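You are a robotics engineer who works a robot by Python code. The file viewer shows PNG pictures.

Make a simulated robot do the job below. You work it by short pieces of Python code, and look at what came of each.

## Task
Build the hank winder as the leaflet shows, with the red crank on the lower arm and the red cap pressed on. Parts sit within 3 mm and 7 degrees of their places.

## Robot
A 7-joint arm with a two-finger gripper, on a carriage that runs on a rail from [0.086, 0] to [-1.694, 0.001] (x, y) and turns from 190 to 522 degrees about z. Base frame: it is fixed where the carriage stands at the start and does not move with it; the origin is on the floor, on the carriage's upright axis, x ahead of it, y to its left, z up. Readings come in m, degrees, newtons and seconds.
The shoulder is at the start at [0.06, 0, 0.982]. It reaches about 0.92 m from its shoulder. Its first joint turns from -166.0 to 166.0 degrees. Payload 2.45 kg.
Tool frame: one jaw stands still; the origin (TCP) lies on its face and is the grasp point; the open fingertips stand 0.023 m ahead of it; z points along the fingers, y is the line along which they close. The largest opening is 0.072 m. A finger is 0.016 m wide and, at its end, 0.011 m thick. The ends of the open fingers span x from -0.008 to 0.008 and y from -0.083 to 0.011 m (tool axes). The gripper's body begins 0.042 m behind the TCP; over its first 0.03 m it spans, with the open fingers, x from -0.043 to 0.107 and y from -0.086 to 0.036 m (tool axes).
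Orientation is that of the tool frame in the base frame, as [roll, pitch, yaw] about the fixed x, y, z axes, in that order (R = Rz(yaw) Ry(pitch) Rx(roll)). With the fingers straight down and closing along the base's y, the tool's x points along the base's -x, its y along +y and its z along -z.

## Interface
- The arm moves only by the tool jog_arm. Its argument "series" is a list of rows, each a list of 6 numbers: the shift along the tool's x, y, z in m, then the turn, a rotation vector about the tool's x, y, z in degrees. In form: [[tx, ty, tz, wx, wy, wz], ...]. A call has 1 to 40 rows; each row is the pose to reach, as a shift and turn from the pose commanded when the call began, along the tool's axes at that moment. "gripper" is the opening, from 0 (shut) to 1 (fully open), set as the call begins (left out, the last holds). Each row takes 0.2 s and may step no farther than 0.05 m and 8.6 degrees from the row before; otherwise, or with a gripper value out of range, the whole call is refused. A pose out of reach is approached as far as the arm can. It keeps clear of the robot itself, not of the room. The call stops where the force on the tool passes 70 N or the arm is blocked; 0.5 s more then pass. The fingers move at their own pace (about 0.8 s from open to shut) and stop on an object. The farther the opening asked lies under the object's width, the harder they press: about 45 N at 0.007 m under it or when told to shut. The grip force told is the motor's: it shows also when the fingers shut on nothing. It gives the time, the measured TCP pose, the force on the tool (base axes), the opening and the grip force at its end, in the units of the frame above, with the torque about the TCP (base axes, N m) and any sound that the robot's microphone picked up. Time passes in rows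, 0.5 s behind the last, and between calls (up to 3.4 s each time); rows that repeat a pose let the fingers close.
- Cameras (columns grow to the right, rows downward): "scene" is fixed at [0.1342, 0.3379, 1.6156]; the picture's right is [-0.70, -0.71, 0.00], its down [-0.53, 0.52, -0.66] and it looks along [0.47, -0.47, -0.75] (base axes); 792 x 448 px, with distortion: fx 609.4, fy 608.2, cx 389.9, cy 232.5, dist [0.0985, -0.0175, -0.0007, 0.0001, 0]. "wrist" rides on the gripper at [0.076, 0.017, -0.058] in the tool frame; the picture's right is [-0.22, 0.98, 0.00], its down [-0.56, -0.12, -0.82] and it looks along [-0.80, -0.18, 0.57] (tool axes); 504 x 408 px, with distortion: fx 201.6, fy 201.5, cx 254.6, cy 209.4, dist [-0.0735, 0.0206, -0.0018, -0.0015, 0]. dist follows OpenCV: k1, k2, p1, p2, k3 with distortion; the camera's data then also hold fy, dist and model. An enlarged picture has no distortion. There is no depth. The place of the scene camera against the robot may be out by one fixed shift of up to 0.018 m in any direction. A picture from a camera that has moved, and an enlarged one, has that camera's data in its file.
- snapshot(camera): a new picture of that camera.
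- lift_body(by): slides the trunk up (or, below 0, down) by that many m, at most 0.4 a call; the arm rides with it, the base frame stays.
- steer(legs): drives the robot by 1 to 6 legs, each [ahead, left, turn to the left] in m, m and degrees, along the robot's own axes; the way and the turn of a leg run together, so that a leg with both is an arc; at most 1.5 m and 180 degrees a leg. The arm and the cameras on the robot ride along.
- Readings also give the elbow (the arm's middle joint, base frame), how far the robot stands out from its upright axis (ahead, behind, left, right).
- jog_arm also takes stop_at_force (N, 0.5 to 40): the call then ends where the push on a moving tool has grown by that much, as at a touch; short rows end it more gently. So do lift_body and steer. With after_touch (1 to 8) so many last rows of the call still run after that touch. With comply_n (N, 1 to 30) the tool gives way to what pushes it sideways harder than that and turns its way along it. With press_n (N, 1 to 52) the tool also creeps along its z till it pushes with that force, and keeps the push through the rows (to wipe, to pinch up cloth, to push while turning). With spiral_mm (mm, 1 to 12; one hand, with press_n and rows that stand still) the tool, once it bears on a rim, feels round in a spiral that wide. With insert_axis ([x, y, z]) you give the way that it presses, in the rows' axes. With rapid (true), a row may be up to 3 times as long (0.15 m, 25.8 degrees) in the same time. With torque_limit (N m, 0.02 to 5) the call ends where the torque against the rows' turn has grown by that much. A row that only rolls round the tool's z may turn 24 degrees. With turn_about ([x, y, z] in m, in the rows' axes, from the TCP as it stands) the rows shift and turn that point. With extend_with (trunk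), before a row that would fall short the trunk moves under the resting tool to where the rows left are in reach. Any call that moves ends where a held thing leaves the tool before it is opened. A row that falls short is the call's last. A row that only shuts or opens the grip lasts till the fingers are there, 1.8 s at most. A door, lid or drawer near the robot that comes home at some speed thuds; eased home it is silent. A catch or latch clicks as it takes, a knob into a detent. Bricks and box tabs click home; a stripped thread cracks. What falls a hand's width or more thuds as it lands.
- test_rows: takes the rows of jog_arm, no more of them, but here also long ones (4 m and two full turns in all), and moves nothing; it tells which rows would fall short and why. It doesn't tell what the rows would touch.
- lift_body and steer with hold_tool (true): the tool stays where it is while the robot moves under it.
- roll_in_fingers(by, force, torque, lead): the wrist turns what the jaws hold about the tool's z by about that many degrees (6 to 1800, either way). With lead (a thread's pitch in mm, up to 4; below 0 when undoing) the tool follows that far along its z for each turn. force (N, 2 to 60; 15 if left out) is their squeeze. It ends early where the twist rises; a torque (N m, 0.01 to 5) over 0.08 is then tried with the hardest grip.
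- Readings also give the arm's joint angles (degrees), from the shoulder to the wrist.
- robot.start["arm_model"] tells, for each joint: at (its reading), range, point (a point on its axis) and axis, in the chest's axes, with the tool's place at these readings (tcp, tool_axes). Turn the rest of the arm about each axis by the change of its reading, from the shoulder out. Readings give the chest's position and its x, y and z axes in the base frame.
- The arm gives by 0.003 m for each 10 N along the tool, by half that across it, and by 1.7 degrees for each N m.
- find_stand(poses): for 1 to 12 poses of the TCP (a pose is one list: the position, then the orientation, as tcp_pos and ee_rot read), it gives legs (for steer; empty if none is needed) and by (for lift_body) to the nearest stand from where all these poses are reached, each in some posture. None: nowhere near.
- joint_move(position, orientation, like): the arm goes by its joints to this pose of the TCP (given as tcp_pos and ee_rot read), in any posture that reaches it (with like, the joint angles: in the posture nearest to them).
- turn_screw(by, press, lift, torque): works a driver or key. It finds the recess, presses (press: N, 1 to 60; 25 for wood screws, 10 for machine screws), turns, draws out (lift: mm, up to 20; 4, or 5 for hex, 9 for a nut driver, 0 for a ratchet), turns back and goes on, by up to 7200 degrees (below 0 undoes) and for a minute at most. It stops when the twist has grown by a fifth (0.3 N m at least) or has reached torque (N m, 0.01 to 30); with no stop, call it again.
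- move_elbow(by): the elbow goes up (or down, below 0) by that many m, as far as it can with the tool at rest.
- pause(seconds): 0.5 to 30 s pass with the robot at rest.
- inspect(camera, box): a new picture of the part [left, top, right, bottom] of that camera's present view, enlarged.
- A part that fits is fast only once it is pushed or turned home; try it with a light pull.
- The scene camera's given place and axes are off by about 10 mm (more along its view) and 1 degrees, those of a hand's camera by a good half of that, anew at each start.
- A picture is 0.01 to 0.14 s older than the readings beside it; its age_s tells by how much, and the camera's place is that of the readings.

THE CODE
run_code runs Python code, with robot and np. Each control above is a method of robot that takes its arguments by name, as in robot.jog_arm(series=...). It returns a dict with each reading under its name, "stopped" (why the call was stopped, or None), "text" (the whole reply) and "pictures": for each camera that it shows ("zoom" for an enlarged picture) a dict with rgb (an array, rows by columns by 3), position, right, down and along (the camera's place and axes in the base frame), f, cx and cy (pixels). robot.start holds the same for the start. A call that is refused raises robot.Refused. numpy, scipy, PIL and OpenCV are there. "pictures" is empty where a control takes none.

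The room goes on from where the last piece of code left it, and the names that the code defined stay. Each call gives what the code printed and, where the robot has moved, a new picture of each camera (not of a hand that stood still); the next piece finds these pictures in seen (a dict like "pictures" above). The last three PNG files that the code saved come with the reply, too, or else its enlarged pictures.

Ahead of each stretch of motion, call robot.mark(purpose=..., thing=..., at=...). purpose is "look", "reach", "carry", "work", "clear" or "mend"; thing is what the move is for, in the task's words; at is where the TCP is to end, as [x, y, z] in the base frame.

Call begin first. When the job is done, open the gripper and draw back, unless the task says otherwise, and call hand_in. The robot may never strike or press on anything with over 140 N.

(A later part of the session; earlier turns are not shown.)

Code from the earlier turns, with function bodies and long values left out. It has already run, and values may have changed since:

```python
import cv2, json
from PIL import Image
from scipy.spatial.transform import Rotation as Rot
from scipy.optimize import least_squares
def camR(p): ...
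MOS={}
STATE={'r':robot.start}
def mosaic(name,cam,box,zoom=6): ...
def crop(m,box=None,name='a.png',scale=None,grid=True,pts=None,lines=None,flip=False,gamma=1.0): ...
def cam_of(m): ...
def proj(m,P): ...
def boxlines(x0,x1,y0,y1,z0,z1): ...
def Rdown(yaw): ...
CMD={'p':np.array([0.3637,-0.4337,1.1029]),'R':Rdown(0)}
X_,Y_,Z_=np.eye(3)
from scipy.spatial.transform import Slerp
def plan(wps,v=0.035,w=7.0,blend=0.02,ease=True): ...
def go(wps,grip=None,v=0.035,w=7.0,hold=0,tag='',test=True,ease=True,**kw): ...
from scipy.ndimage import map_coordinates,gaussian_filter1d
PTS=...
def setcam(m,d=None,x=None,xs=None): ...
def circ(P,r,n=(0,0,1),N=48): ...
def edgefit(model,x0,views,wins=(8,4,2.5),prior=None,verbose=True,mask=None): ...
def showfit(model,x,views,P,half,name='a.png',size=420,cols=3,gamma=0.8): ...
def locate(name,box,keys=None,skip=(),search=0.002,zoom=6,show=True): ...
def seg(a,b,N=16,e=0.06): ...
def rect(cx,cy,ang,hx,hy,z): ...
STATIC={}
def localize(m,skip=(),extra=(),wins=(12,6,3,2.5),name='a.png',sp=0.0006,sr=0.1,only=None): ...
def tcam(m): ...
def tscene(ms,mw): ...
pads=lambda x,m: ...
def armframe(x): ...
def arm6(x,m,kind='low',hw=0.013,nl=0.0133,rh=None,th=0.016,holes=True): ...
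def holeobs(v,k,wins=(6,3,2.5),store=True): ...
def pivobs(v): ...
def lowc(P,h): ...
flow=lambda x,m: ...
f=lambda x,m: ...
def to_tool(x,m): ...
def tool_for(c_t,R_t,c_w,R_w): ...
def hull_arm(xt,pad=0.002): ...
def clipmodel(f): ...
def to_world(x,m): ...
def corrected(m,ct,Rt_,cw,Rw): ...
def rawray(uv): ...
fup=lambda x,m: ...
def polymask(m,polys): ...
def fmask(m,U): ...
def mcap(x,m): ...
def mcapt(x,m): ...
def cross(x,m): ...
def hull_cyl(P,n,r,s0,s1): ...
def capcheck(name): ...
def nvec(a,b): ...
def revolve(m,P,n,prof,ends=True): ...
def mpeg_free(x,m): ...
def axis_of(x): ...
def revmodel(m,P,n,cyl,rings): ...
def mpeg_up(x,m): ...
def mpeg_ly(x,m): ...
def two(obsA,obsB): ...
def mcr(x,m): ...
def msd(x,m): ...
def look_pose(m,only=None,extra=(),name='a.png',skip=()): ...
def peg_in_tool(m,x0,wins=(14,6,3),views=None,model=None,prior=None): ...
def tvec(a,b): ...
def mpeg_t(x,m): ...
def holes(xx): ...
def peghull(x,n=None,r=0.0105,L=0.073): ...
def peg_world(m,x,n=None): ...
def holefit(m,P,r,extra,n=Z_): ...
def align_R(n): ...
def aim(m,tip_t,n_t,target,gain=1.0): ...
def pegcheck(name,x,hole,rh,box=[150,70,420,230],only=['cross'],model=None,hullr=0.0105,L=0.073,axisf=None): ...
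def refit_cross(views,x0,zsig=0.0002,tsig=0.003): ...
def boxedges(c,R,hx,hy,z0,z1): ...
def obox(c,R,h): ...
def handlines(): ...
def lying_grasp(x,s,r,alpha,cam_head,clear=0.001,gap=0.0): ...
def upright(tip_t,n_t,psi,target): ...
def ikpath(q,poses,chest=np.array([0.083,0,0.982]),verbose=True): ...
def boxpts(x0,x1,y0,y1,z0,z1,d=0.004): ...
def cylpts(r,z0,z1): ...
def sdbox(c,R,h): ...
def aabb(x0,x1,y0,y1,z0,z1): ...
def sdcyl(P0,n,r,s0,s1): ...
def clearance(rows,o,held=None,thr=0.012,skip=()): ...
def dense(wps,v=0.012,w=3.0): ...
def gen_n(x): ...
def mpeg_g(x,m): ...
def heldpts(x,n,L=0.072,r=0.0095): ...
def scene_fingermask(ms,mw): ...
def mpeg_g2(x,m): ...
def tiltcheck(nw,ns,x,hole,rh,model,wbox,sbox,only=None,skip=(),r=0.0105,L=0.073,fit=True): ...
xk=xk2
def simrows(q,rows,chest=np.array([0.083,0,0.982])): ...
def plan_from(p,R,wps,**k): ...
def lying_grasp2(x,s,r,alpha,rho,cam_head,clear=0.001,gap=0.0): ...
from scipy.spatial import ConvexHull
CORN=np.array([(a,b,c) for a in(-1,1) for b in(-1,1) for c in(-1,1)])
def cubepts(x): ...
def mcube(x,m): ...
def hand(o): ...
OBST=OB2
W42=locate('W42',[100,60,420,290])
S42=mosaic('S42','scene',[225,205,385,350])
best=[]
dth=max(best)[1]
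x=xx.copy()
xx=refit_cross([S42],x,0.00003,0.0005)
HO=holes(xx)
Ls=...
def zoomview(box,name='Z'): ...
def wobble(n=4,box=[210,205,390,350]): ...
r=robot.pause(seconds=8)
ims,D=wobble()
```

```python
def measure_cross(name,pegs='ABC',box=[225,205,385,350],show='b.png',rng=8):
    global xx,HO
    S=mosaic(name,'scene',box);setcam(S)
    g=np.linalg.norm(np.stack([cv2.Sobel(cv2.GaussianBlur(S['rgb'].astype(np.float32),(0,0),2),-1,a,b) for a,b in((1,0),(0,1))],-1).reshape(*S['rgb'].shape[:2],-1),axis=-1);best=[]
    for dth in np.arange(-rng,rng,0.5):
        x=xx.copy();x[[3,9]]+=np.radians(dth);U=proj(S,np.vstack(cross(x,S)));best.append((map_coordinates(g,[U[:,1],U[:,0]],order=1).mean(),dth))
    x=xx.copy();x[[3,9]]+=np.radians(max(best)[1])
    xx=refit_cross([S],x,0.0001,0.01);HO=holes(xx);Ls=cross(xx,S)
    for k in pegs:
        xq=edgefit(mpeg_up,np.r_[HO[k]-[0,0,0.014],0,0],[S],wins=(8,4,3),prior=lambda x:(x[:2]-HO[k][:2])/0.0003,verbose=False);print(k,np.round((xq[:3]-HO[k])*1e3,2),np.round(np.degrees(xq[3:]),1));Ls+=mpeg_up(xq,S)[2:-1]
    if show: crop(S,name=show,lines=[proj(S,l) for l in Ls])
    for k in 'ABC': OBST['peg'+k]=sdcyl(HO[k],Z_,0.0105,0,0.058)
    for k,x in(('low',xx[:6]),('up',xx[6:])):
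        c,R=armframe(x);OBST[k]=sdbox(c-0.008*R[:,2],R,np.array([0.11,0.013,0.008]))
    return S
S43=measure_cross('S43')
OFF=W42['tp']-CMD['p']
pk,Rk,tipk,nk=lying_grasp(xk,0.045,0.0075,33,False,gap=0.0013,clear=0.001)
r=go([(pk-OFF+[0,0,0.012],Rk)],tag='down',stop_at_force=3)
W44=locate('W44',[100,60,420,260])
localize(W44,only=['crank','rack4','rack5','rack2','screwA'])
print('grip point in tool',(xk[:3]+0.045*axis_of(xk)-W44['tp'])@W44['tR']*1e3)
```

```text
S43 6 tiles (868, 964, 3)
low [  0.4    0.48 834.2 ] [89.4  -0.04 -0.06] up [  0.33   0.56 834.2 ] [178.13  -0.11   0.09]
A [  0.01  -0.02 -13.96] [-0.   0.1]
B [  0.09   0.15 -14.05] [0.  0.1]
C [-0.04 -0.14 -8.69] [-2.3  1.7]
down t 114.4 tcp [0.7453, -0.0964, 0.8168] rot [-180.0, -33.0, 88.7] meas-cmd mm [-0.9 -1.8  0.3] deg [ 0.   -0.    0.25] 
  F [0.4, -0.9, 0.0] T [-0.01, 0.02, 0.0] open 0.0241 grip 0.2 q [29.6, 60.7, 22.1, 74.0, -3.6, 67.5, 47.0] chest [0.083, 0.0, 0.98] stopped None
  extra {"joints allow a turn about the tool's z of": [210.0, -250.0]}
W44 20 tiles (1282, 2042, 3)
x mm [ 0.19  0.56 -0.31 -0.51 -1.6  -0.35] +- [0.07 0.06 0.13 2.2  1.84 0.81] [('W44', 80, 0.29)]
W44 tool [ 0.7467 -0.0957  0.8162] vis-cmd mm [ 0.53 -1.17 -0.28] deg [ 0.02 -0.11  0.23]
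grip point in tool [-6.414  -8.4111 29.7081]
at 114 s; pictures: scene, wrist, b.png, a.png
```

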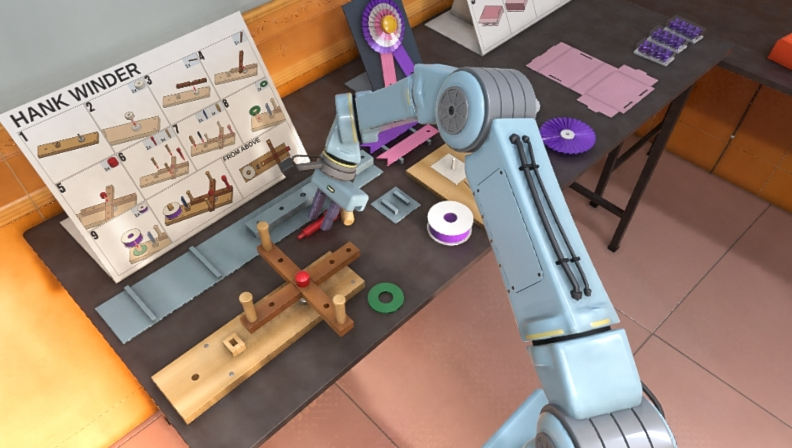

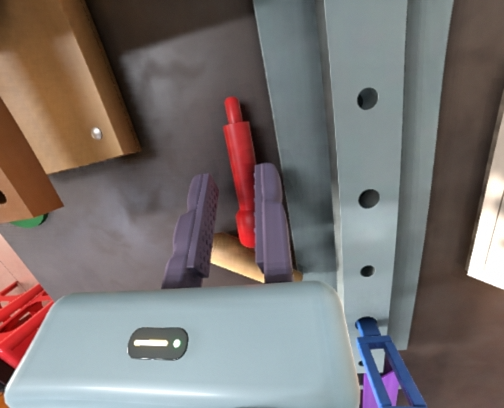

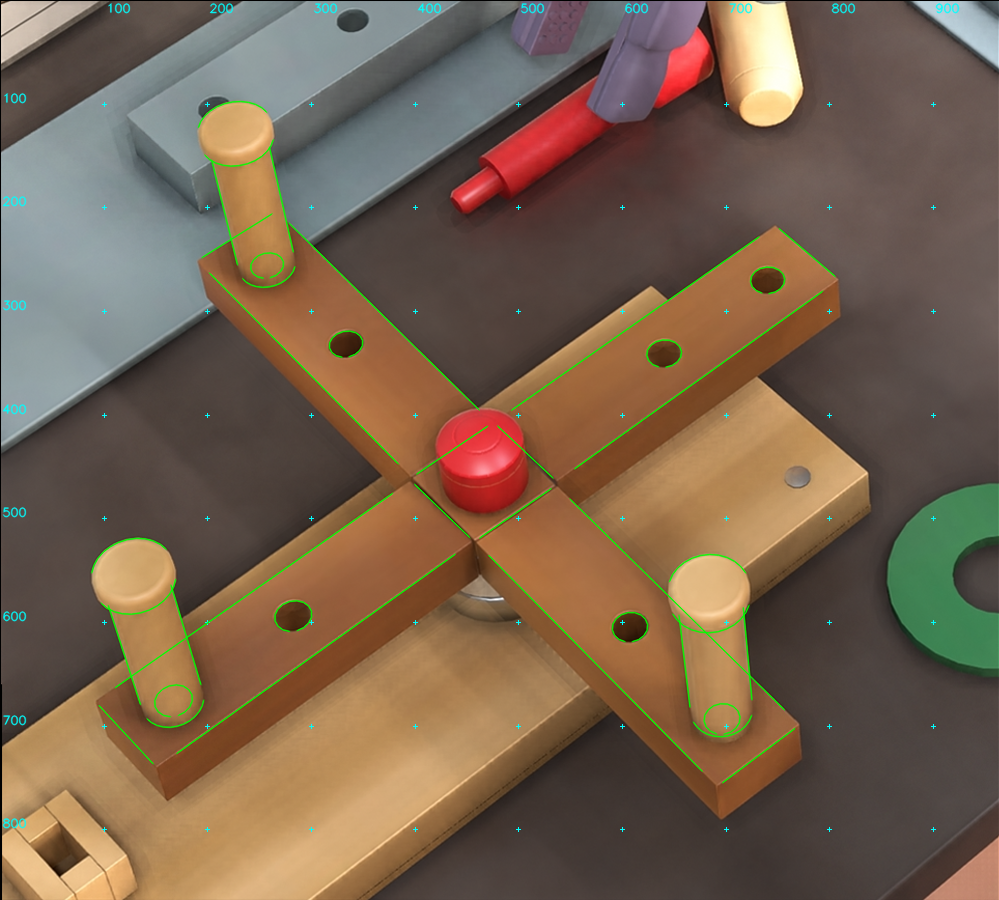

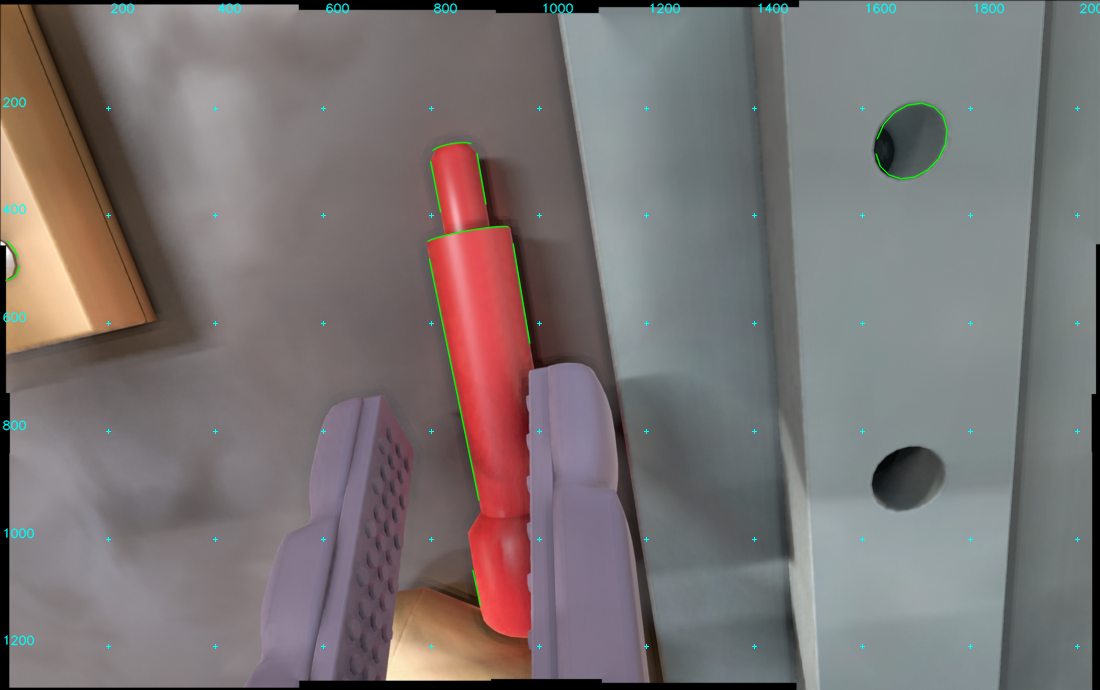

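```python
OFF=W44['tp']-CMD['p']
pk,Rk,tipk,nk=lying_grasp(xk,0.045,0.0075,33,False,gap=0.0012,clear=0.0004)
r=go([(pk-OFF,Rk)],tag='down',stop_at_force=3)
if r['stopped'] is None:
    r=go([(CMD['p']-Rk[:,1]*0.0008,Rk)],grip=0.0,hold=2,tag='grip',ease=False)
W45=locate('W45',[190,70,290,270])
CRK=dict(cyl=[(0.002,0.0115,0.004,5),(0.016,0.064,0.0075,16),(0.074,0.083,0.01155,5)],rings=[(0.01445,0.0075,-1),(0.0007,0.0035,-1)])
def mcr_g(x,m): return revmodel(m,x[:3],gen_n(x),**CRK)
xkt=np.r_[tipk,np.arctan2(nk[0],-nk[2]),0]
xkt=edgefit(mcr_g,xkt,[tcam(W45)],wins=(16,8,4,3),mask=fmask,prior=lambda x:[(x[1]+x[4]*0.045+0.0074)/0.0001,x[4]/0.002]);print(np.degrees(xkt[3]))
showfit(mcr_g,xkt,[tcam(W45)],xkt[:3]+gen_n(xkt)*0.045,0.055,size=700)
```

```text
down t 115.4 tcp [0.7461, -0.0932, 0.8038] rot [179.9, -32.8, 88.6] meas-cmd mm [-0.4  1.  -0.3] deg [-0.2  -0.08  0.1 ] 
  F [0.3, -0.2, 1.3] T [-0.06, 0.0, 0.0] open 0.0241 grip 0.3 q [29.4, 61.7, 22.0, 74.0, -3.2, 66.3, 46.9] chest [0.0829, 0.0, 0.98] stopped None
  extra {"joints allow a turn about the tool's z of": [200.0, -250.0]}
grip t 116.5 tcp [0.7442, -0.0941, 0.8035] rot [179.9, -32.8, 88.6] meas-cmd mm [-1.5  0.1 -0.6] deg [-0.2  -0.08  0.1 ] 
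  F [0.9, 1.0, 0.3] T [0.0, 0.03, -0.05] open 0.0135 grip 44.7 q [29.5, 61.6, 22.0, 74.3, -3.1, 66.1, 46.9] chest [0.083, 0.0, 0.98] stopped None
  extra {'mean force': [-0.31, -0.1, -0.11], "joints allow a turn about the tool's z of": [210.0, -250.0]}
W45 8 tiles (1233, 632, 3)
x mm [  36.02   -7.43   45.13 -938.23   -0.6 ] +- [0.18 0.09 0.31 9.29 2.11] [('W45', 46, 0.33)]
-53.75661581480997
at 117 s; pictures: scene, wrist, a.png
```

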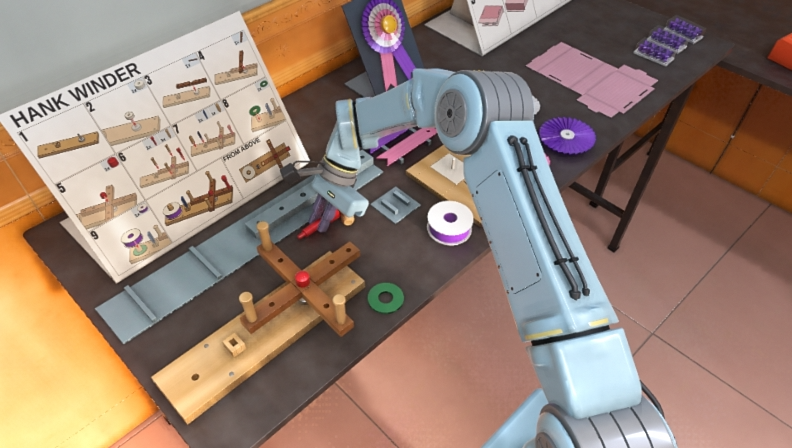

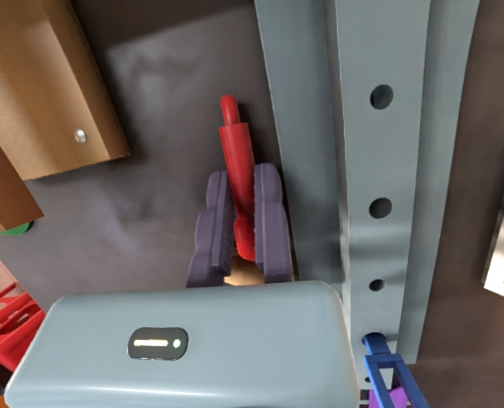

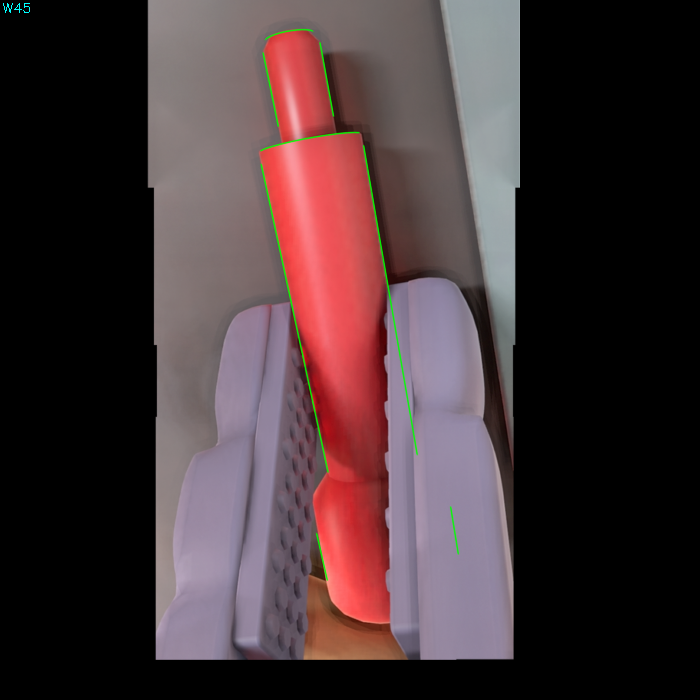

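```python
localize(W45,only=['crank'],name=None,sr=0.05)
print((xk[:3]-W45['tp'])@W45['tR']*1e3,np.degrees(np.arctan2((axis_of(xk)@W45['tR'])[0],-(axis_of(xk)@W45['tR'])[2])))
xkt[3]=np.radians(-53.6)
for k in('crank','crankhead'): OBST.pop(k)
STATIC.pop('crank')
p0=CMD['p'].copy()
pD,RD=upright(xkt[:3],gen_n(xkt),10,HO['D']+[0,0,0.006]);Rm=Slerp([0,1],Rot.from_matrix([Rk,RD]))
wps=[(p0+[0,0.004,0.04],Rk,0.018),(p0+[-0.015,0.002,0.095],Rm(0.08).as_matrix()),(pD+[0.0,-0.015,0.022],Rm(0.95).as_matrix()),(pD+[0,0,0.008],RD,0.018),(pD,RD,0.008)]
clearance(dense(wps)[3:],0.015,held=heldpts(xkt,gen_n(xkt),0.09,0.0115),thr=0.025)
simrows(STATE['r']['joint angles'],plan(wps,w=6))
robot.mark(purpose='carry',thing='red crank',at=list(pD-[0,0,0.02]))
r=go(wps,w=6,hold=1,tag='hover hole D')
```

```text
x mm [ 0.94  0.38 -0.33 -0.13 -0.04 -0.17] +- [0.1  0.05 0.39 1.29 1.31 1.2 ] [('W45', 42, 0.22)]
W45 tool [ 0.7458 -0.0948  0.8035] vis-cmd mm [ 0.17 -0.53 -0.69] deg [-0.09 -0.06  0.11]
[35.8993 -7.4366 45.2748] -53.482764710182195
clear<25 mm: [('held', 'low', 6.0, 44)]
26 rows; end [ 26.  31.  14. 139. -10. -48.   9.] max step [3. 5. 2. 3. 4. 8. 4.] travel [ 14.  39.  20.  65.  21. 120.  39.] err 0.0
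hover hole D t 122.1 tcp [0.6099, -0.0562, 0.8969] rot [-179.6, 53.5, -169.7] meas-cmd mm [0.4 0.6 1. ] deg [-0.22  0.06 -0.05] 
  F [-0.5, -0.2, -0.8] T [0.0, 0.0, 0.0] open 0.0135 grip 45.1 q [25.9, 30.6, 14.1, 139.6, -9.3, -47.8, 8.8] chest [0.0838, -0.0001, 0.9841] stopped None
  extra {"joints allow a turn about the tool's z of": [260.0, -340.0]}
at 122 s; pictures: scene, wrist
```

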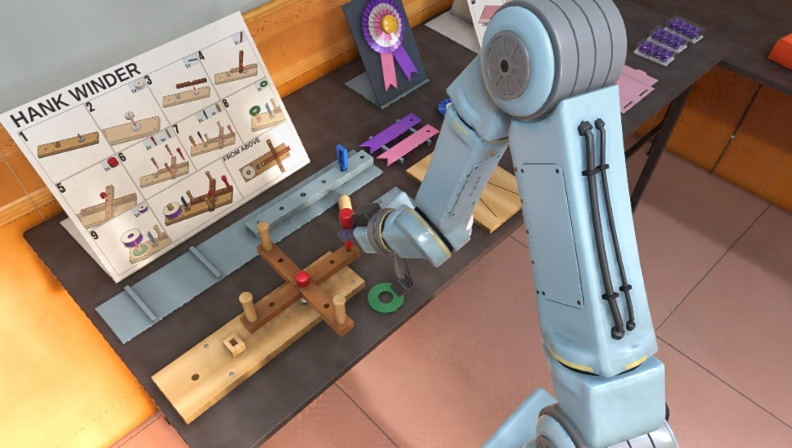

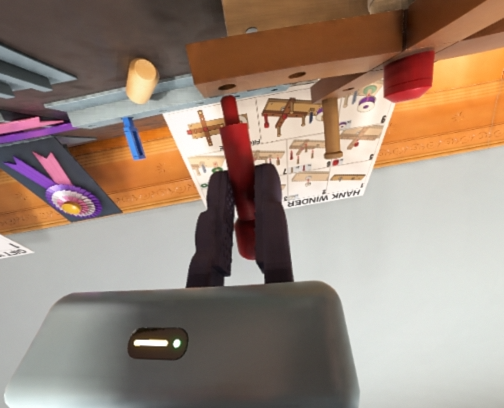

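```python
W46=locate('W46',[110,0,450,200])
S46=mosaic('S46','scene',[280,200,412,290]);setcam(S46)
localize(W46,extra=[peghull(xkt,gen_n(xkt),0.009,0.09)],only=['cross','spindle','screwB'])
TS46=tscene(S46,W46);TS46['M']=np.ones(S46['rgb'].shape[:2],np.uint8)
for b in((-.009,.009,0,.015,-.04,.0245),(-.025,.025,-.086,.03,-.076,-.042)): cv2.fillConvexPoly(TS46['M'],cv2.convexHull(proj(TS46,np.vstack(boxlines(*b))).astype(np.int32)),0)
xk3=edgefit(mcr_g,xkt,[tcam(W46),TS46],wins=(8,4,3),mask=fmask)
tip,n=peg_world(W46,xk3,gen_n(xk3));hD=HO['D'];print((tip-hD)*1e3,n)
showfit(lambda x_,m:mcr_g(xk3,m)+[(circ(hD,0.00457)-W46['tp'])@W46['tR']],None,[tcam(W46),TS46],xk3[:3]+gen_n(xk3)*0.03,0.05,size=600,name='b.png')
```

```text
W46 20 tiles (1292, 2186, 3)
S46 2 tiles (540, 798, 3)
x mm [-1.18 -0.14 -0.04  4.76  0.52 -1.48] +- [0.27 0.14 0.12 0.96 1.28 1.21] [('W46', 56, 1.84)]
W46 tool [ 0.608  -0.0565  0.8966] vis-cmd mm [-1.5   0.39  0.72] deg [ 0.02  0.1  -0.1 ]
x mm [  36.68   -7.1    43.71 -933.22    8.94] +- [0.09 0.09 0.15 5.77 5.5 ] [('W46', 43, 1.14), ('S46', 41, 0.4)]
[-3.1781  0.4336  7.0055] [-0.0021  0.0087  1.    ]
at 122 s; pictures: a.png, b.png
```

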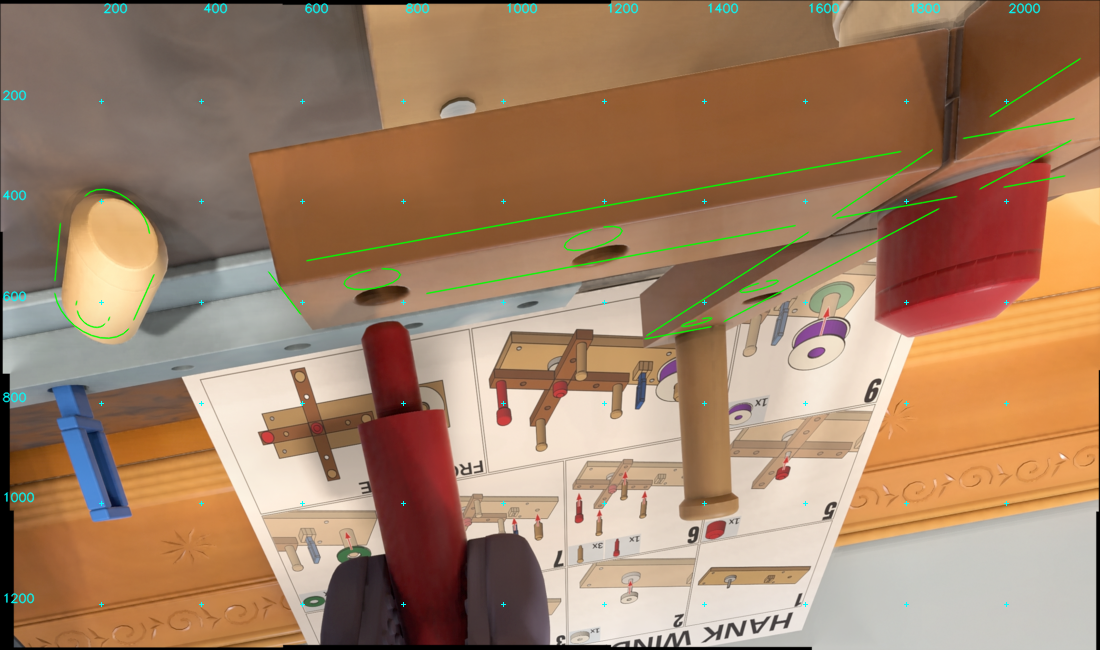

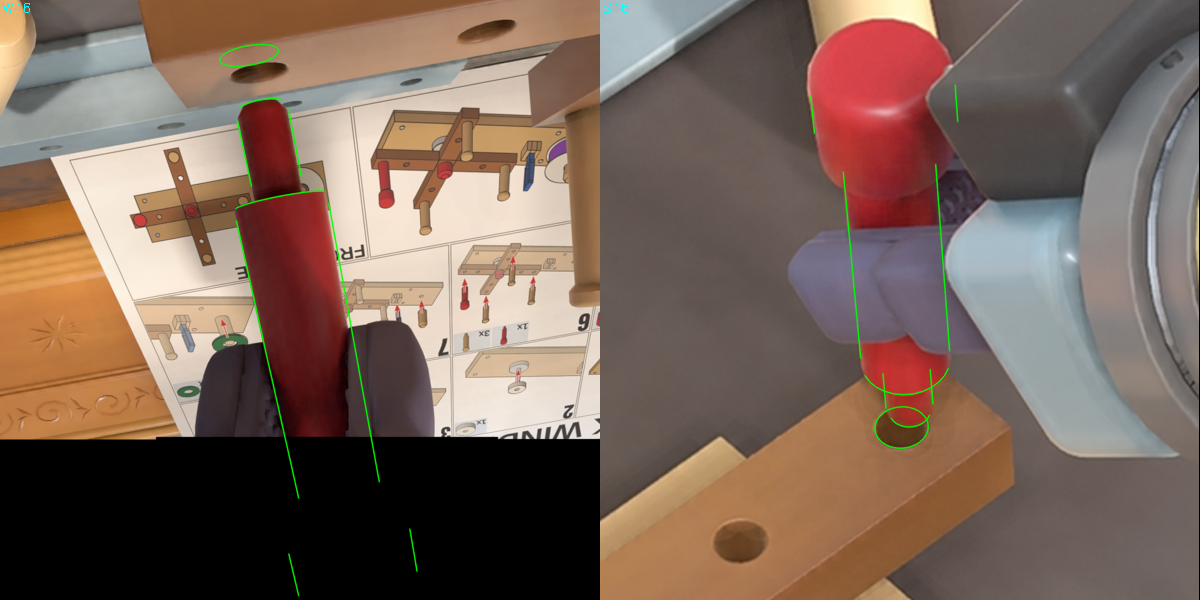

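```python
def initpose(m,corr,sp=0.003,sr=0.4):
    def f(d):
        setcam(m,d);return np.r_[np.concatenate([(proj(m,P)-uv)/3 for P,uv in corr]),d[:3]/sp,d[3:]/np.radians(sr)]
    s=least_squares(f,np.zeros(6),x_scale=1e-3);m['d']=s.x;setcam(m);print('init',np.round(s.x[:3]*1e3,2),np.round(np.degrees(s.x[3:]),2),np.round(s.fun[:2*len(corr)]*3,1))
c,R=armframe(xx[:6]);c2,R2_=armframe(xx[6:]);k=2186/1100
initpose(W46,[(HO['D'],np.array((382,295))*k),(c-0.06*R[:,0],np.array((600,255))*k),(PTS['rack2'],np.array((182,367))*k),(PTS['rack2']+[0,0.05,0],np.array((297,347))*k),(PTS['rack5'],np.array((528,304))*k),(c2-0.06*R2_[:,0],np.array((762,298))*k),(PTS['screwA'],np.array((458,108))*k)])
def armsides(m):
    out=[];cp=cam_of(m)[0]
    for x in(xx[:6],xx[6:]):
        c,R=armframe(x);a,b,n=R.T;t=np.sign((cp-c)@b)
        for s in(-1,1): out+=[seg(c+s*0.02*a+t*0.0129*b-0.016*n,c+s*0.11*a+t*0.0129*b-0.016*n,14),seg(c+s*0.11*a+t*0.0129*b-0.016*n,c+s*0.11*a+t*0.0129*b,6)]
    return out
STATIC['sides']=armsides
localize(W46,extra=[peghull(xkt,gen_n(xkt),0.009,0.09)],only=['cross','sides','spindle','rack2','rack5','screwA'],sp=0.003,sr=0.4,wins=(6,3,2.5))
def tscene_masked(S,W,boxes=((-.009,.009,0,.015,-.04,.0245),(-.025,.025,-.086,.03,-.076,-.042),(-.043,-.024,-.024,.024,-.088,-.045))):
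    T=tscene(S,W);T['M']=np.ones(S['rgb'].shape[:2],np.uint8)
    for b in boxes: cv2.fillConvexPoly(T['M'],cv2.convexHull(proj(T,np.vstack(boxlines(*b))).astype(np.int32)),0)
    return T
TS46=tscene_masked(S46,W46)
xk3=edgefit(mcr_g,xkt,[tcam(W46),TS46],wins=(8,4,3),mask=fmask)
tip,n=peg_world(W46,xk3,gen_n(xk3));hD=HO['D'];print((tip-hD)*1e3,n)
showfit(lambda x_,m:mcr_g(xk3,m)+[(circ(hD,0.00457)-W46['tp'])@W46['tR']],None,[tcam(W46),TS46],xk3[:3]+gen_n(xk3)*0.015,0.03,size=600,name='b.png')
```

```text
init [-1.26 -0.94 -2.39] [ 0.03  0.05 -0.06] [-1.1 -1.1  0.5  0.6 -0.1  0.6  0.  -1.5 -1.   0.6  0.7 -0.8  0.5  1.2]
x mm [-1.8  -1.04 -2.26  0.94  1.13 -0.79] +- [0.09 0.05 0.04 0.34 0.32 0.37] [('W46', 260, 0.58)]
W46 tool [ 0.6074 -0.0574  0.8944] vis-cmd mm [-2.12 -0.51 -1.5 ] deg [-0.2   0.14 -0.06]
x mm [  35.77   -7.56   45.57 -941.82   -0.9 ] +- [0.1  0.08 0.14 5.59 4.63] [('W46', 45, 0.77), ('S46', 38, 0.49)]
[-1.7426 -0.7698  4.4156] [0.0087 0.0043 1.    ]
at 122 s; pictures: a.png, b.png
```

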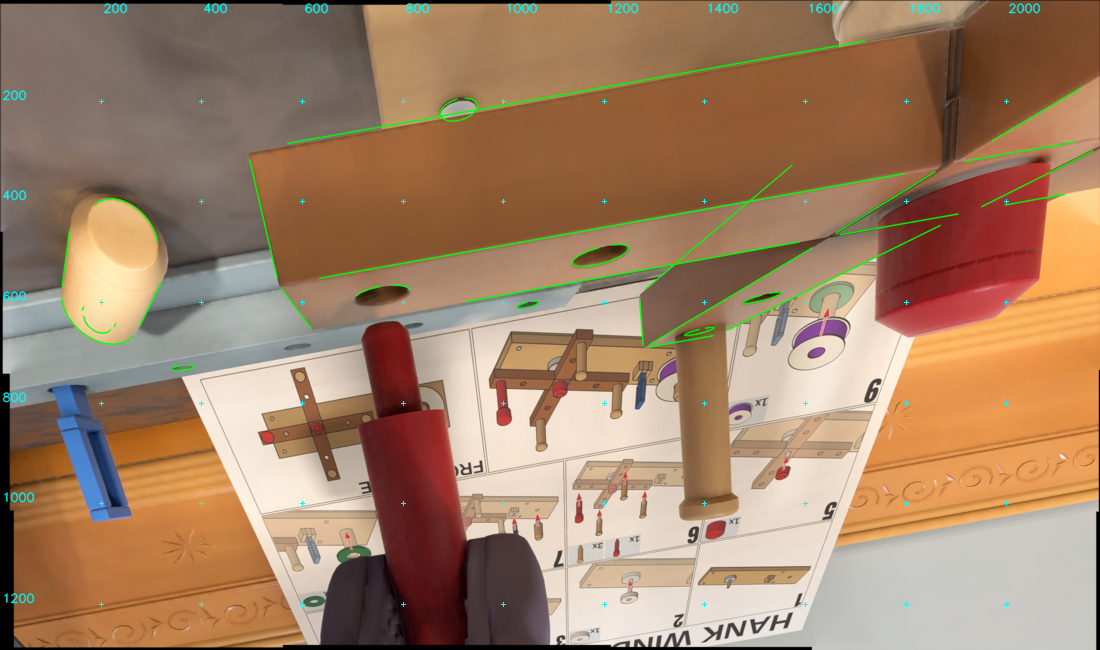

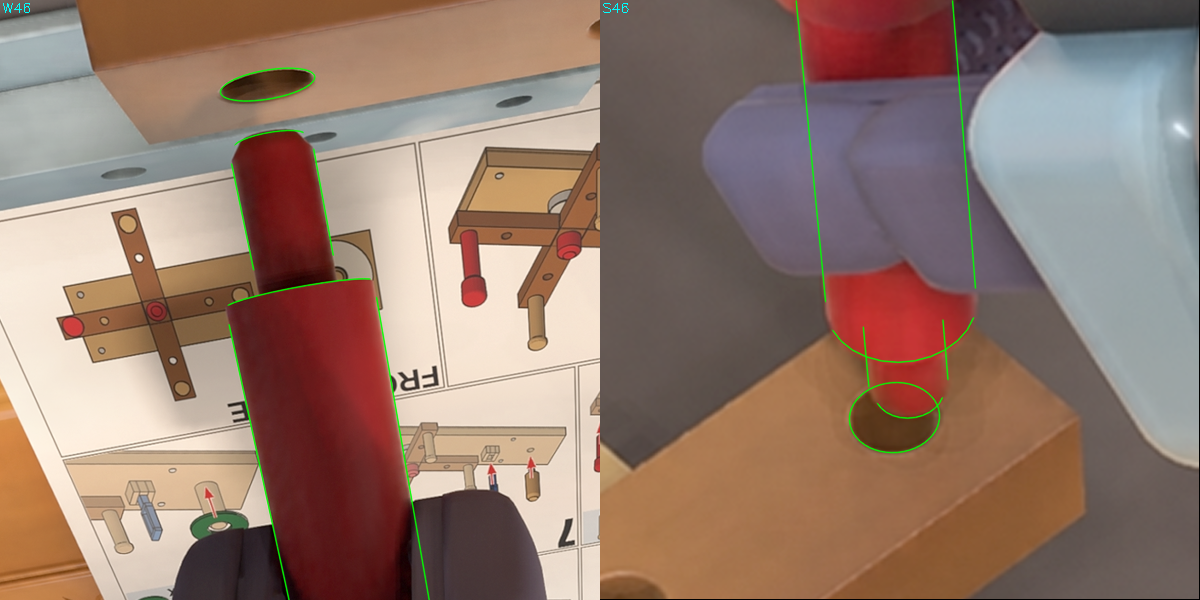

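```python
p1,Rn=aim(W46,xk3[:3],gen_n(xk3),hD+[-0.0002,0,0.0035])
r=go([(p1,Rn,0.002),(p1-[0,0,0.002],Rn,0.002)],tag='near',stop_at_force=3)
def crankcheck(nw,ns,prev,x,fit=True):
    W=locate(nw,[110,0,450,180]);S=mosaic(ns,'scene',[280,210,412,284]);setcam(S)
    W['d']=prev['d'].copy()
    localize(W,extra=[peghull(x,gen_n(x),0.009,0.09)],only=['cross','sides','spindle','rack2','rack5','screwA'],sp=0.003,sr=0.4,wins=(20,10,5,3),name=None)
    T=tscene_masked(S,W)
    if fit: x=edgefit(mcr_g,x,[tcam(W),T],wins=(8,4,3),mask=fmask)
    tip,n=peg_world(W,x,gen_n(x));print((tip-hD)*1e3,n)
    showfit(lambda x_,m:mcr_g(x,m)+[(circ(hD,0.00457)-W['tp'])@W['tR']],None,[tcam(W),T],x[:3]+gen_n(x)*0.012,0.025,size=500,name='b.png')
    return W,x,tip
W47,xk4,tip=crankcheck('W47','S47',W46,xk3)
```

```text
near t 123.2 tcp [0.611, -0.0556, 0.892] rot [180.0, 53.9, -170.1] meas-cmd mm [ 0.5  0.7 -0.9] deg [-0.16  0.21 -0.13] 
  F [0.3, -0.1, -0.6] T [0.01, -0.02, 0.01] open 0.0135 grip 44.6 q [26.0, 31.4, 14.1, 139.6, -8.9, -49.0, 8.9] chest [0.0838, 0.0, 0.9841] stopped None
  extra {"joints allow a turn about the tool's z of": [260.0, -340.0]}
W47 15 tiles (1167, 2185, 3)
S47 1 tiles (450, 798, 3)
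x mm [-2.07 -2.06 -0.57  0.63  0.27  1.79] +- [0.1  0.05 0.05 0.4  0.4  0.41] [('W47', 255, 0.58)]
W47 tool [ 0.6084 -0.0574  0.8915] vis-cmd mm [-2.17 -1.12 -1.42] deg [-0.14  0.27 -0.02]
x mm [  35.65   -7.59   45.86 -948.24   -3.52] +- [0.1  0.07 0.14 5.29 4.16] [('W47', 46, 0.65), ('S47', 37, 0.45)]
[-0.0706 -0.5013  1.4652] [ 0.009  -0.0025  1.    ]
at 123 s; pictures: scene, wrist, b.png
```

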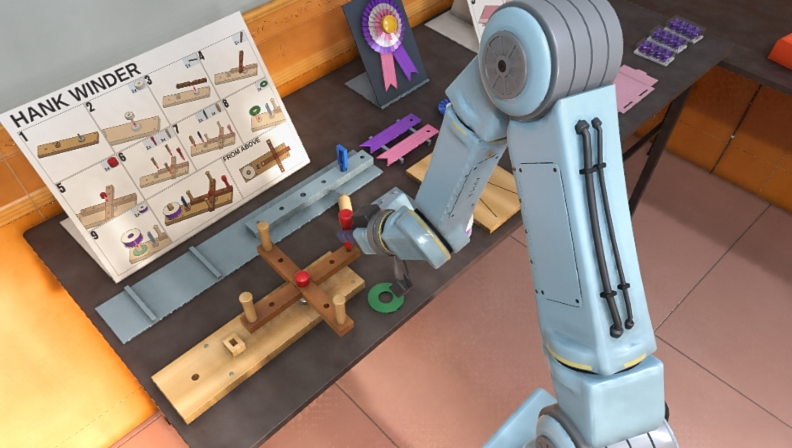

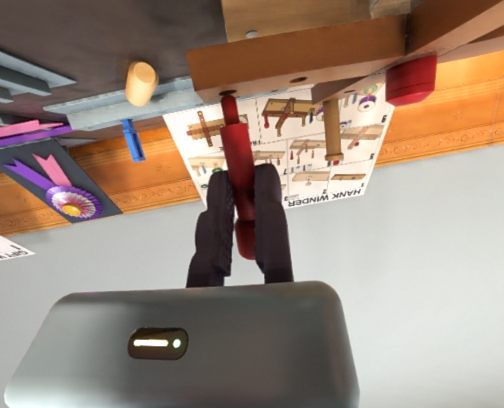

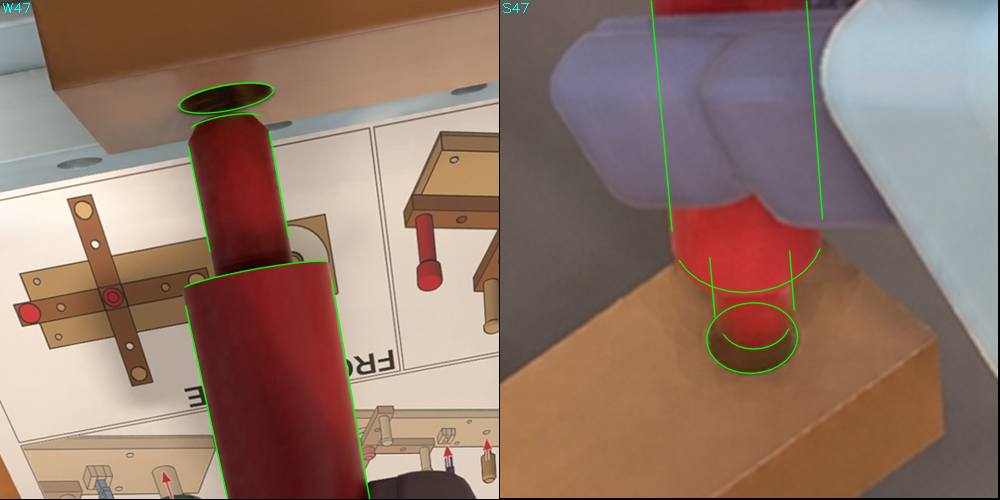

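```python
p1=CMD['p']+np.r_[-(tip-hD)[:2]*0.8,-0.0005]
r=go([(p1,Rn,0.001),(p1-[0,0,0.015],Rn,0.004)],tag='insert',stop_at_force=4)
W48,xk5,tip=crankcheck('W48','S48',W47,xk4,fit=False)
```

```text
insert t 124.9 tcp [0.6102, -0.0565, 0.8778] rot [179.9, 53.9, -170.2] meas-cmd mm [-0.4 -0.6  0.4] deg [-0.1   0.22 -0.14] 
  F [0.0, -0.8, 0.4] T [0.02, -0.01, 0.02] open 0.0135 grip 44.6 q [25.4, 34.0, 13.6, 139.5, -7.2, -51.7, 8.1] chest [0.0838, -0.0002, 0.9841] stopped None
  extra {"joints allow a turn about the tool's z of": [270.0, -350.0]}
W48 15 tiles (1167, 2185, 3)
S48 1 tiles (450, 798, 3)
x mm [-1.65 -0.44 -2.08  0.24 -0.51  2.62] +- [0.14 0.06 0.04 0.45 0.52 0.5 ] [('W48', 238, 0.88)]
W48 tool [ 0.6087 -0.0565  0.8758] vis-cmd mm [-1.85 -0.59 -1.62] deg [-0.08  0.22  0.  ]
[  0.3494   0.4981 -14.2289] [ 0.0082 -0.0036  1.    ]
at 128 s; pictures: scene, wrist, b.png
```

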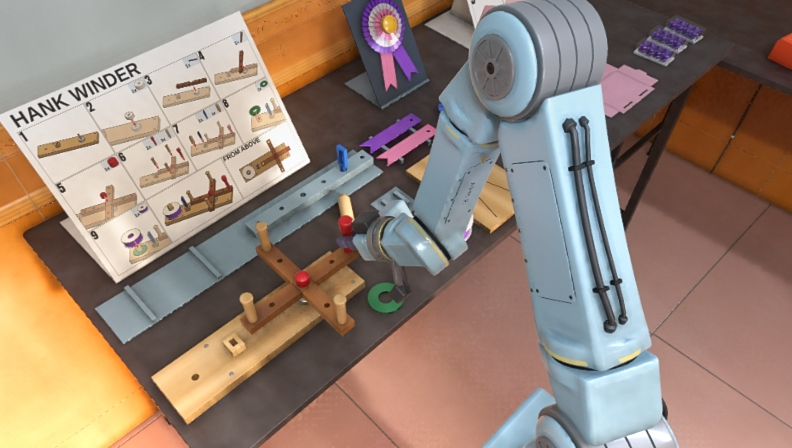

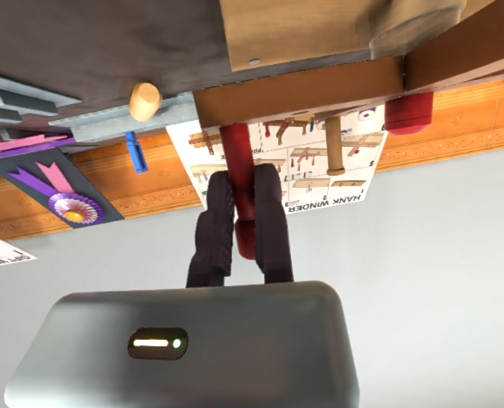

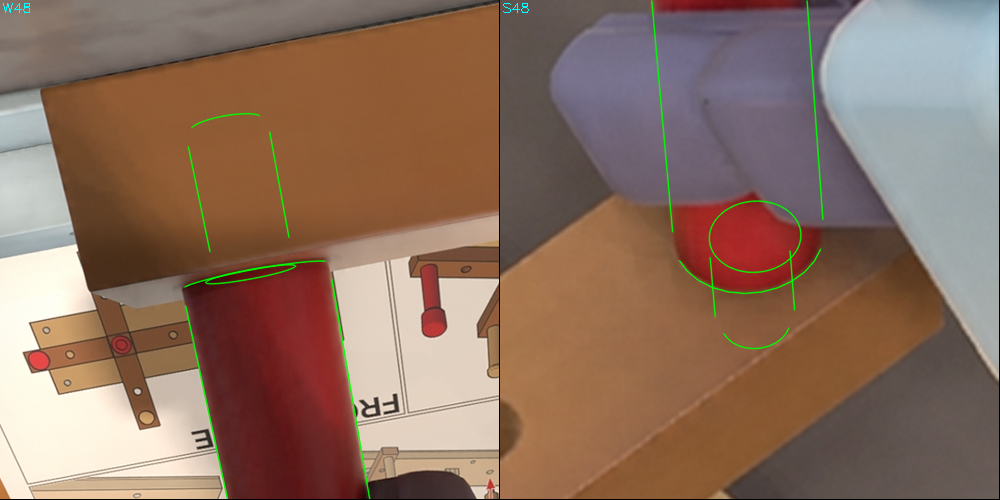

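```python
def rbox(c,yaw,hx,hy,z0,z1,tilt=(0,0)):
    R=Rot.from_euler('ZYX',[yaw,tilt[0],tilt[1]]).as_matrix();return [np.array(c)+l@R.T for l in boxlines(-hx,hx,-hy,hy,z0,z1)]
g0=np.array([0.806,-0.2062,0.80])
mg0=lambda x,m:rbox(g0,0,0.011,0.004,0.012,0.054)+rbox(g0,0,0.006,0.004,-0.017,0.012)
showfit(mg0,None,['S0','W1','W2','W46','W24','W47'],g0+[0,0,0.028],0.038,size=420)
showfit(lambda x,m:[],None,['S0','W33','W39','W20','W34','W15'],np.array([0.626,0.169,0.81]),0.026,size=420,name='b.png')
```

```text
at 128 s; pictures: a.png, b.png
```

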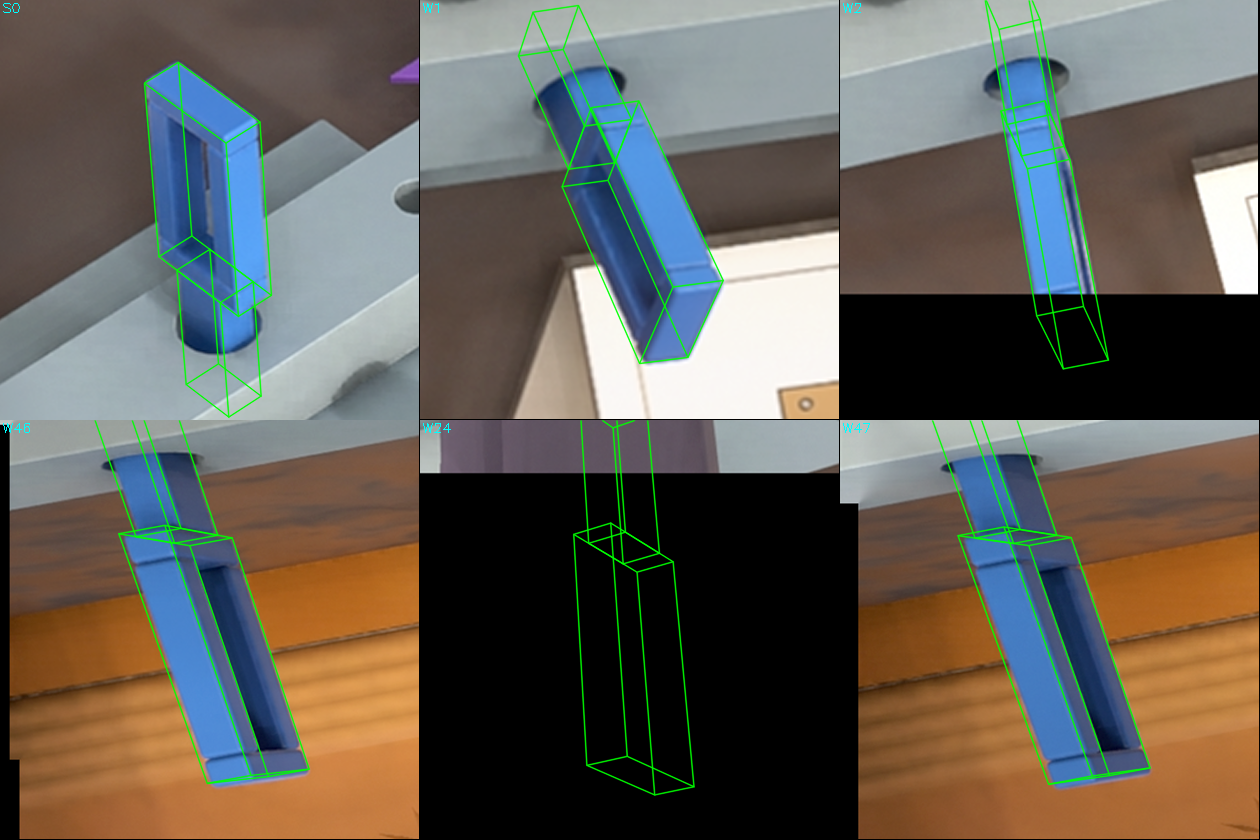

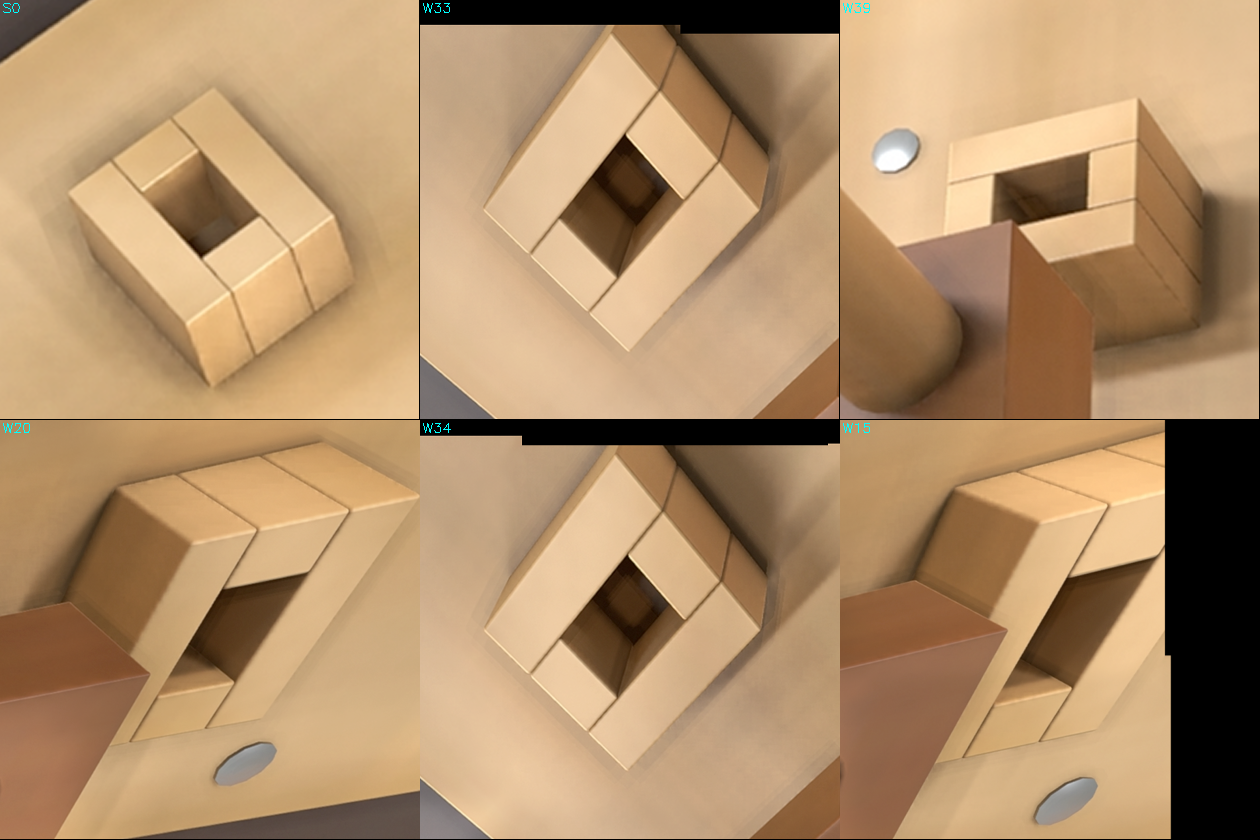

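```python
def msock(x,m):
    ci=rect(x[0],x[1],x[2],x[4],x[5],x[3]);co=rect(x[0],x[1],x[2],x[6],x[7],x[3])
    return [seg(c[i],c[(i+1)%4],10,0.1) for c in(ci,co) for i in range(4)]
for v in('W33','W34'): MOS[v].pop('M',None)
xso=edgefit(msock,[0.626,0.1689,0,0.812,0.0065,0.0045,0.0135,0.0115],['S0','W33','W34'],wins=(14,7,3))
showfit(msock,xso,['S0','W33','W39'],np.r_[xso[:2],0.81],0.026,size=420,name='b.png')
def boxoutline(m,c,R,h,N=10):
    P=c+(CORN*h)@R.T;key=('bo',tuple(np.round(h,3)))
    if key not in m: m[key]=ConvexHull(proj(m,P)).vertices
    hv=m[key];return [seg(P[hv[i]],P[hv[(i+1)%len(hv)]],N,0.15) for i in range(len(hv))]
def guide_model(m,c,R,hx=0.011,hy=0.004,top=0.0425,stem=None,s0=-0.008):
    """c: centre of the frame's underside; R[:,2] up, R[:,0] across"""
    out=boxoutline(m,c+R[:,2]*top/2,R,np.array([hx,hy,top/2]))
    cp=(cam_of(m)[0]-c)@R;sx,sy=np.sign(cp[0]),np.sign(cp[1])
    for a,b in((sx,-sy),(-sx,sy)): out.append(seg(c+R@[a*0.006,b*hy,s0],c+R@[a*0.006,b*hy,-0.004],6))
    return out
def mguide(x,m): return guide_model(m,x[:3],Rot.from_euler('ZYX',x[3:6]).as_matrix())
xgd=edgefit(mguide,[0.806,-0.2062,0.812,0,0,0],['S0','W0','W1','W46','W47'],wins=(6,3))
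showfit(mguide,xgd,['S0','W1','W46'],g0+[0,0,0.028],0.038,size=420)
```

```text
x mm [626.03 170.02  -1.47 812.15   6.57   4.45  12.85  10.86] +- [0.04 0.02 2.67 0.09 0.03 0.02 0.03 0.03] [('S0', 80, 0.53), ('W33', 80, 0.19), ('W34', 80, 0.19)]
x mm [ 805.54 -205.69  812.57  -46.53   -0.61   -0.65] +- [0.15 0.08 0.05 5.76 5.01 3.44] [('S0', 72, 0.6), ('W0', 71, 1.06), ('W1', 68, 1.02), ('W46', 72, 0.47), ('W47', 72, 0.45)]
at 128 s; pictures: b.png, a.png
```

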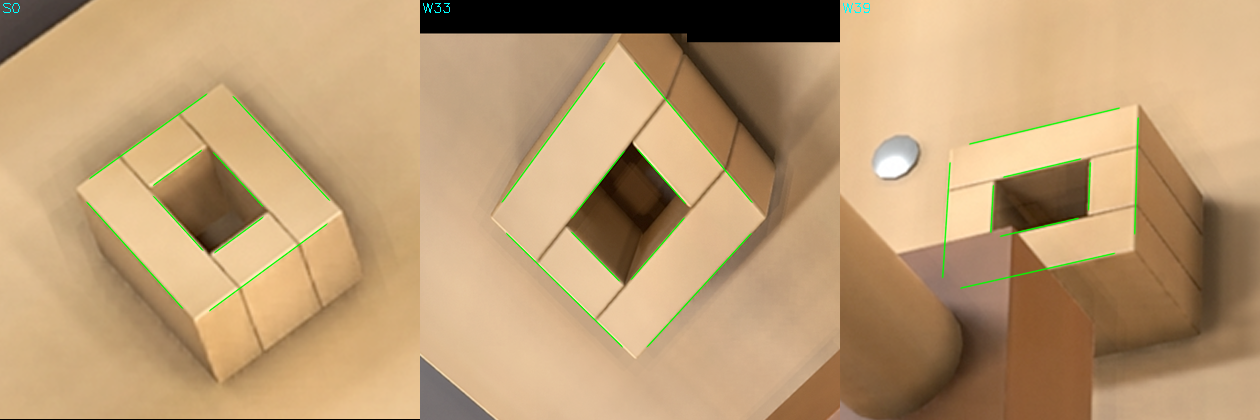

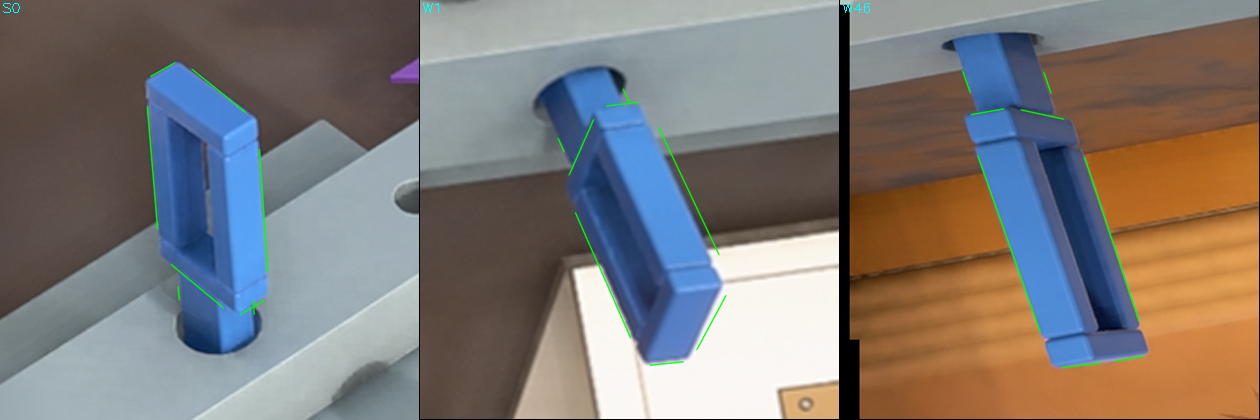

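```python
OBST['crankD']=sdcyl(hD,Z_,0.0075,0,0.055);OBST['crankDh']=sdcyl(hD,Z_,0.0115,0.054,0.077)
p0=CMD['p'].copy();R0=CMD['R'].copy()
Rgd=Rdown(-1)
pgd=np.array([0.8057,-0.2059,0.8548+0.006])+Rgd@np.array([0,0.006,0])
Rm=Slerp([0,1],Rot.from_matrix([R0,Rgd]))
pr=p0+R0[:,1]*0.006
wps=[(pr-R0[:,2]*0.04,R0,0.018),(np.array([0.60,-0.115,0.955]),Rm(0.3).as_matrix()),(pgd+[-0.012,0.004,0.055],Rgd),(pgd+[0,0,0.03],Rgd,0.018)]
rows=plan_from(pr,R0,wps,w=6);simrows(STATE['r']['joint angles'],rows)
clearance(plan_from(pr,R0,[a[:2] for a in wps],v=0.01,w=3,ease=False),0.032,thr=0.02)
robot.mark(purpose='clear',thing='red crank',at=list(wps[0][0]))
r=go([(p0+R0[:,1]*0.001,R0),(pr,R0,0.003)],grip=0.45,tag='open',ease=False)
W49=locate('W49',[170,90,310,270]);crop(W49,name='a.png')
```

```text
15 rows; end [ 30.  65.  39.  48. -63.  90. -27.] max step [17.  8. 20. 15. 20. 19. 10.] travel [ 62.  56.  54. 102.  59. 143.  79.] err 0.0
clear<20 mm: [('fix', 'crankD', 6.7, 0), ('fix', 'crankDh', 6.7, 6), ('mov', 'crankDh', 9.5, 0), ('mov', 'crankD', 10.3, 0), ('fix', 'guide', 11.3, 36)]
open t 128.7 tcp [0.6103, -0.0504, 0.8778] rot [179.9, 53.9, -170.2] meas-cmd mm [ 0.8 -0.4  0.4] deg [-0.1   0.22 -0.14] 
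  F [-0.5, -0.4, 0.1] T [0.03, 0.01, 0.02] open 0.0324 grip 0.1 q [24.5, 33.9, 13.7, 140.0, -5.8, -52.2, 7.8] chest [0.0838, 0.0, 0.9841] stopped None
  extra {"joints allow a turn about the tool's z of": [270.0, -350.0]}
W49 6 tiles (1109, 874, 3)
at 129 s; pictures: scene, wrist, a.png
```

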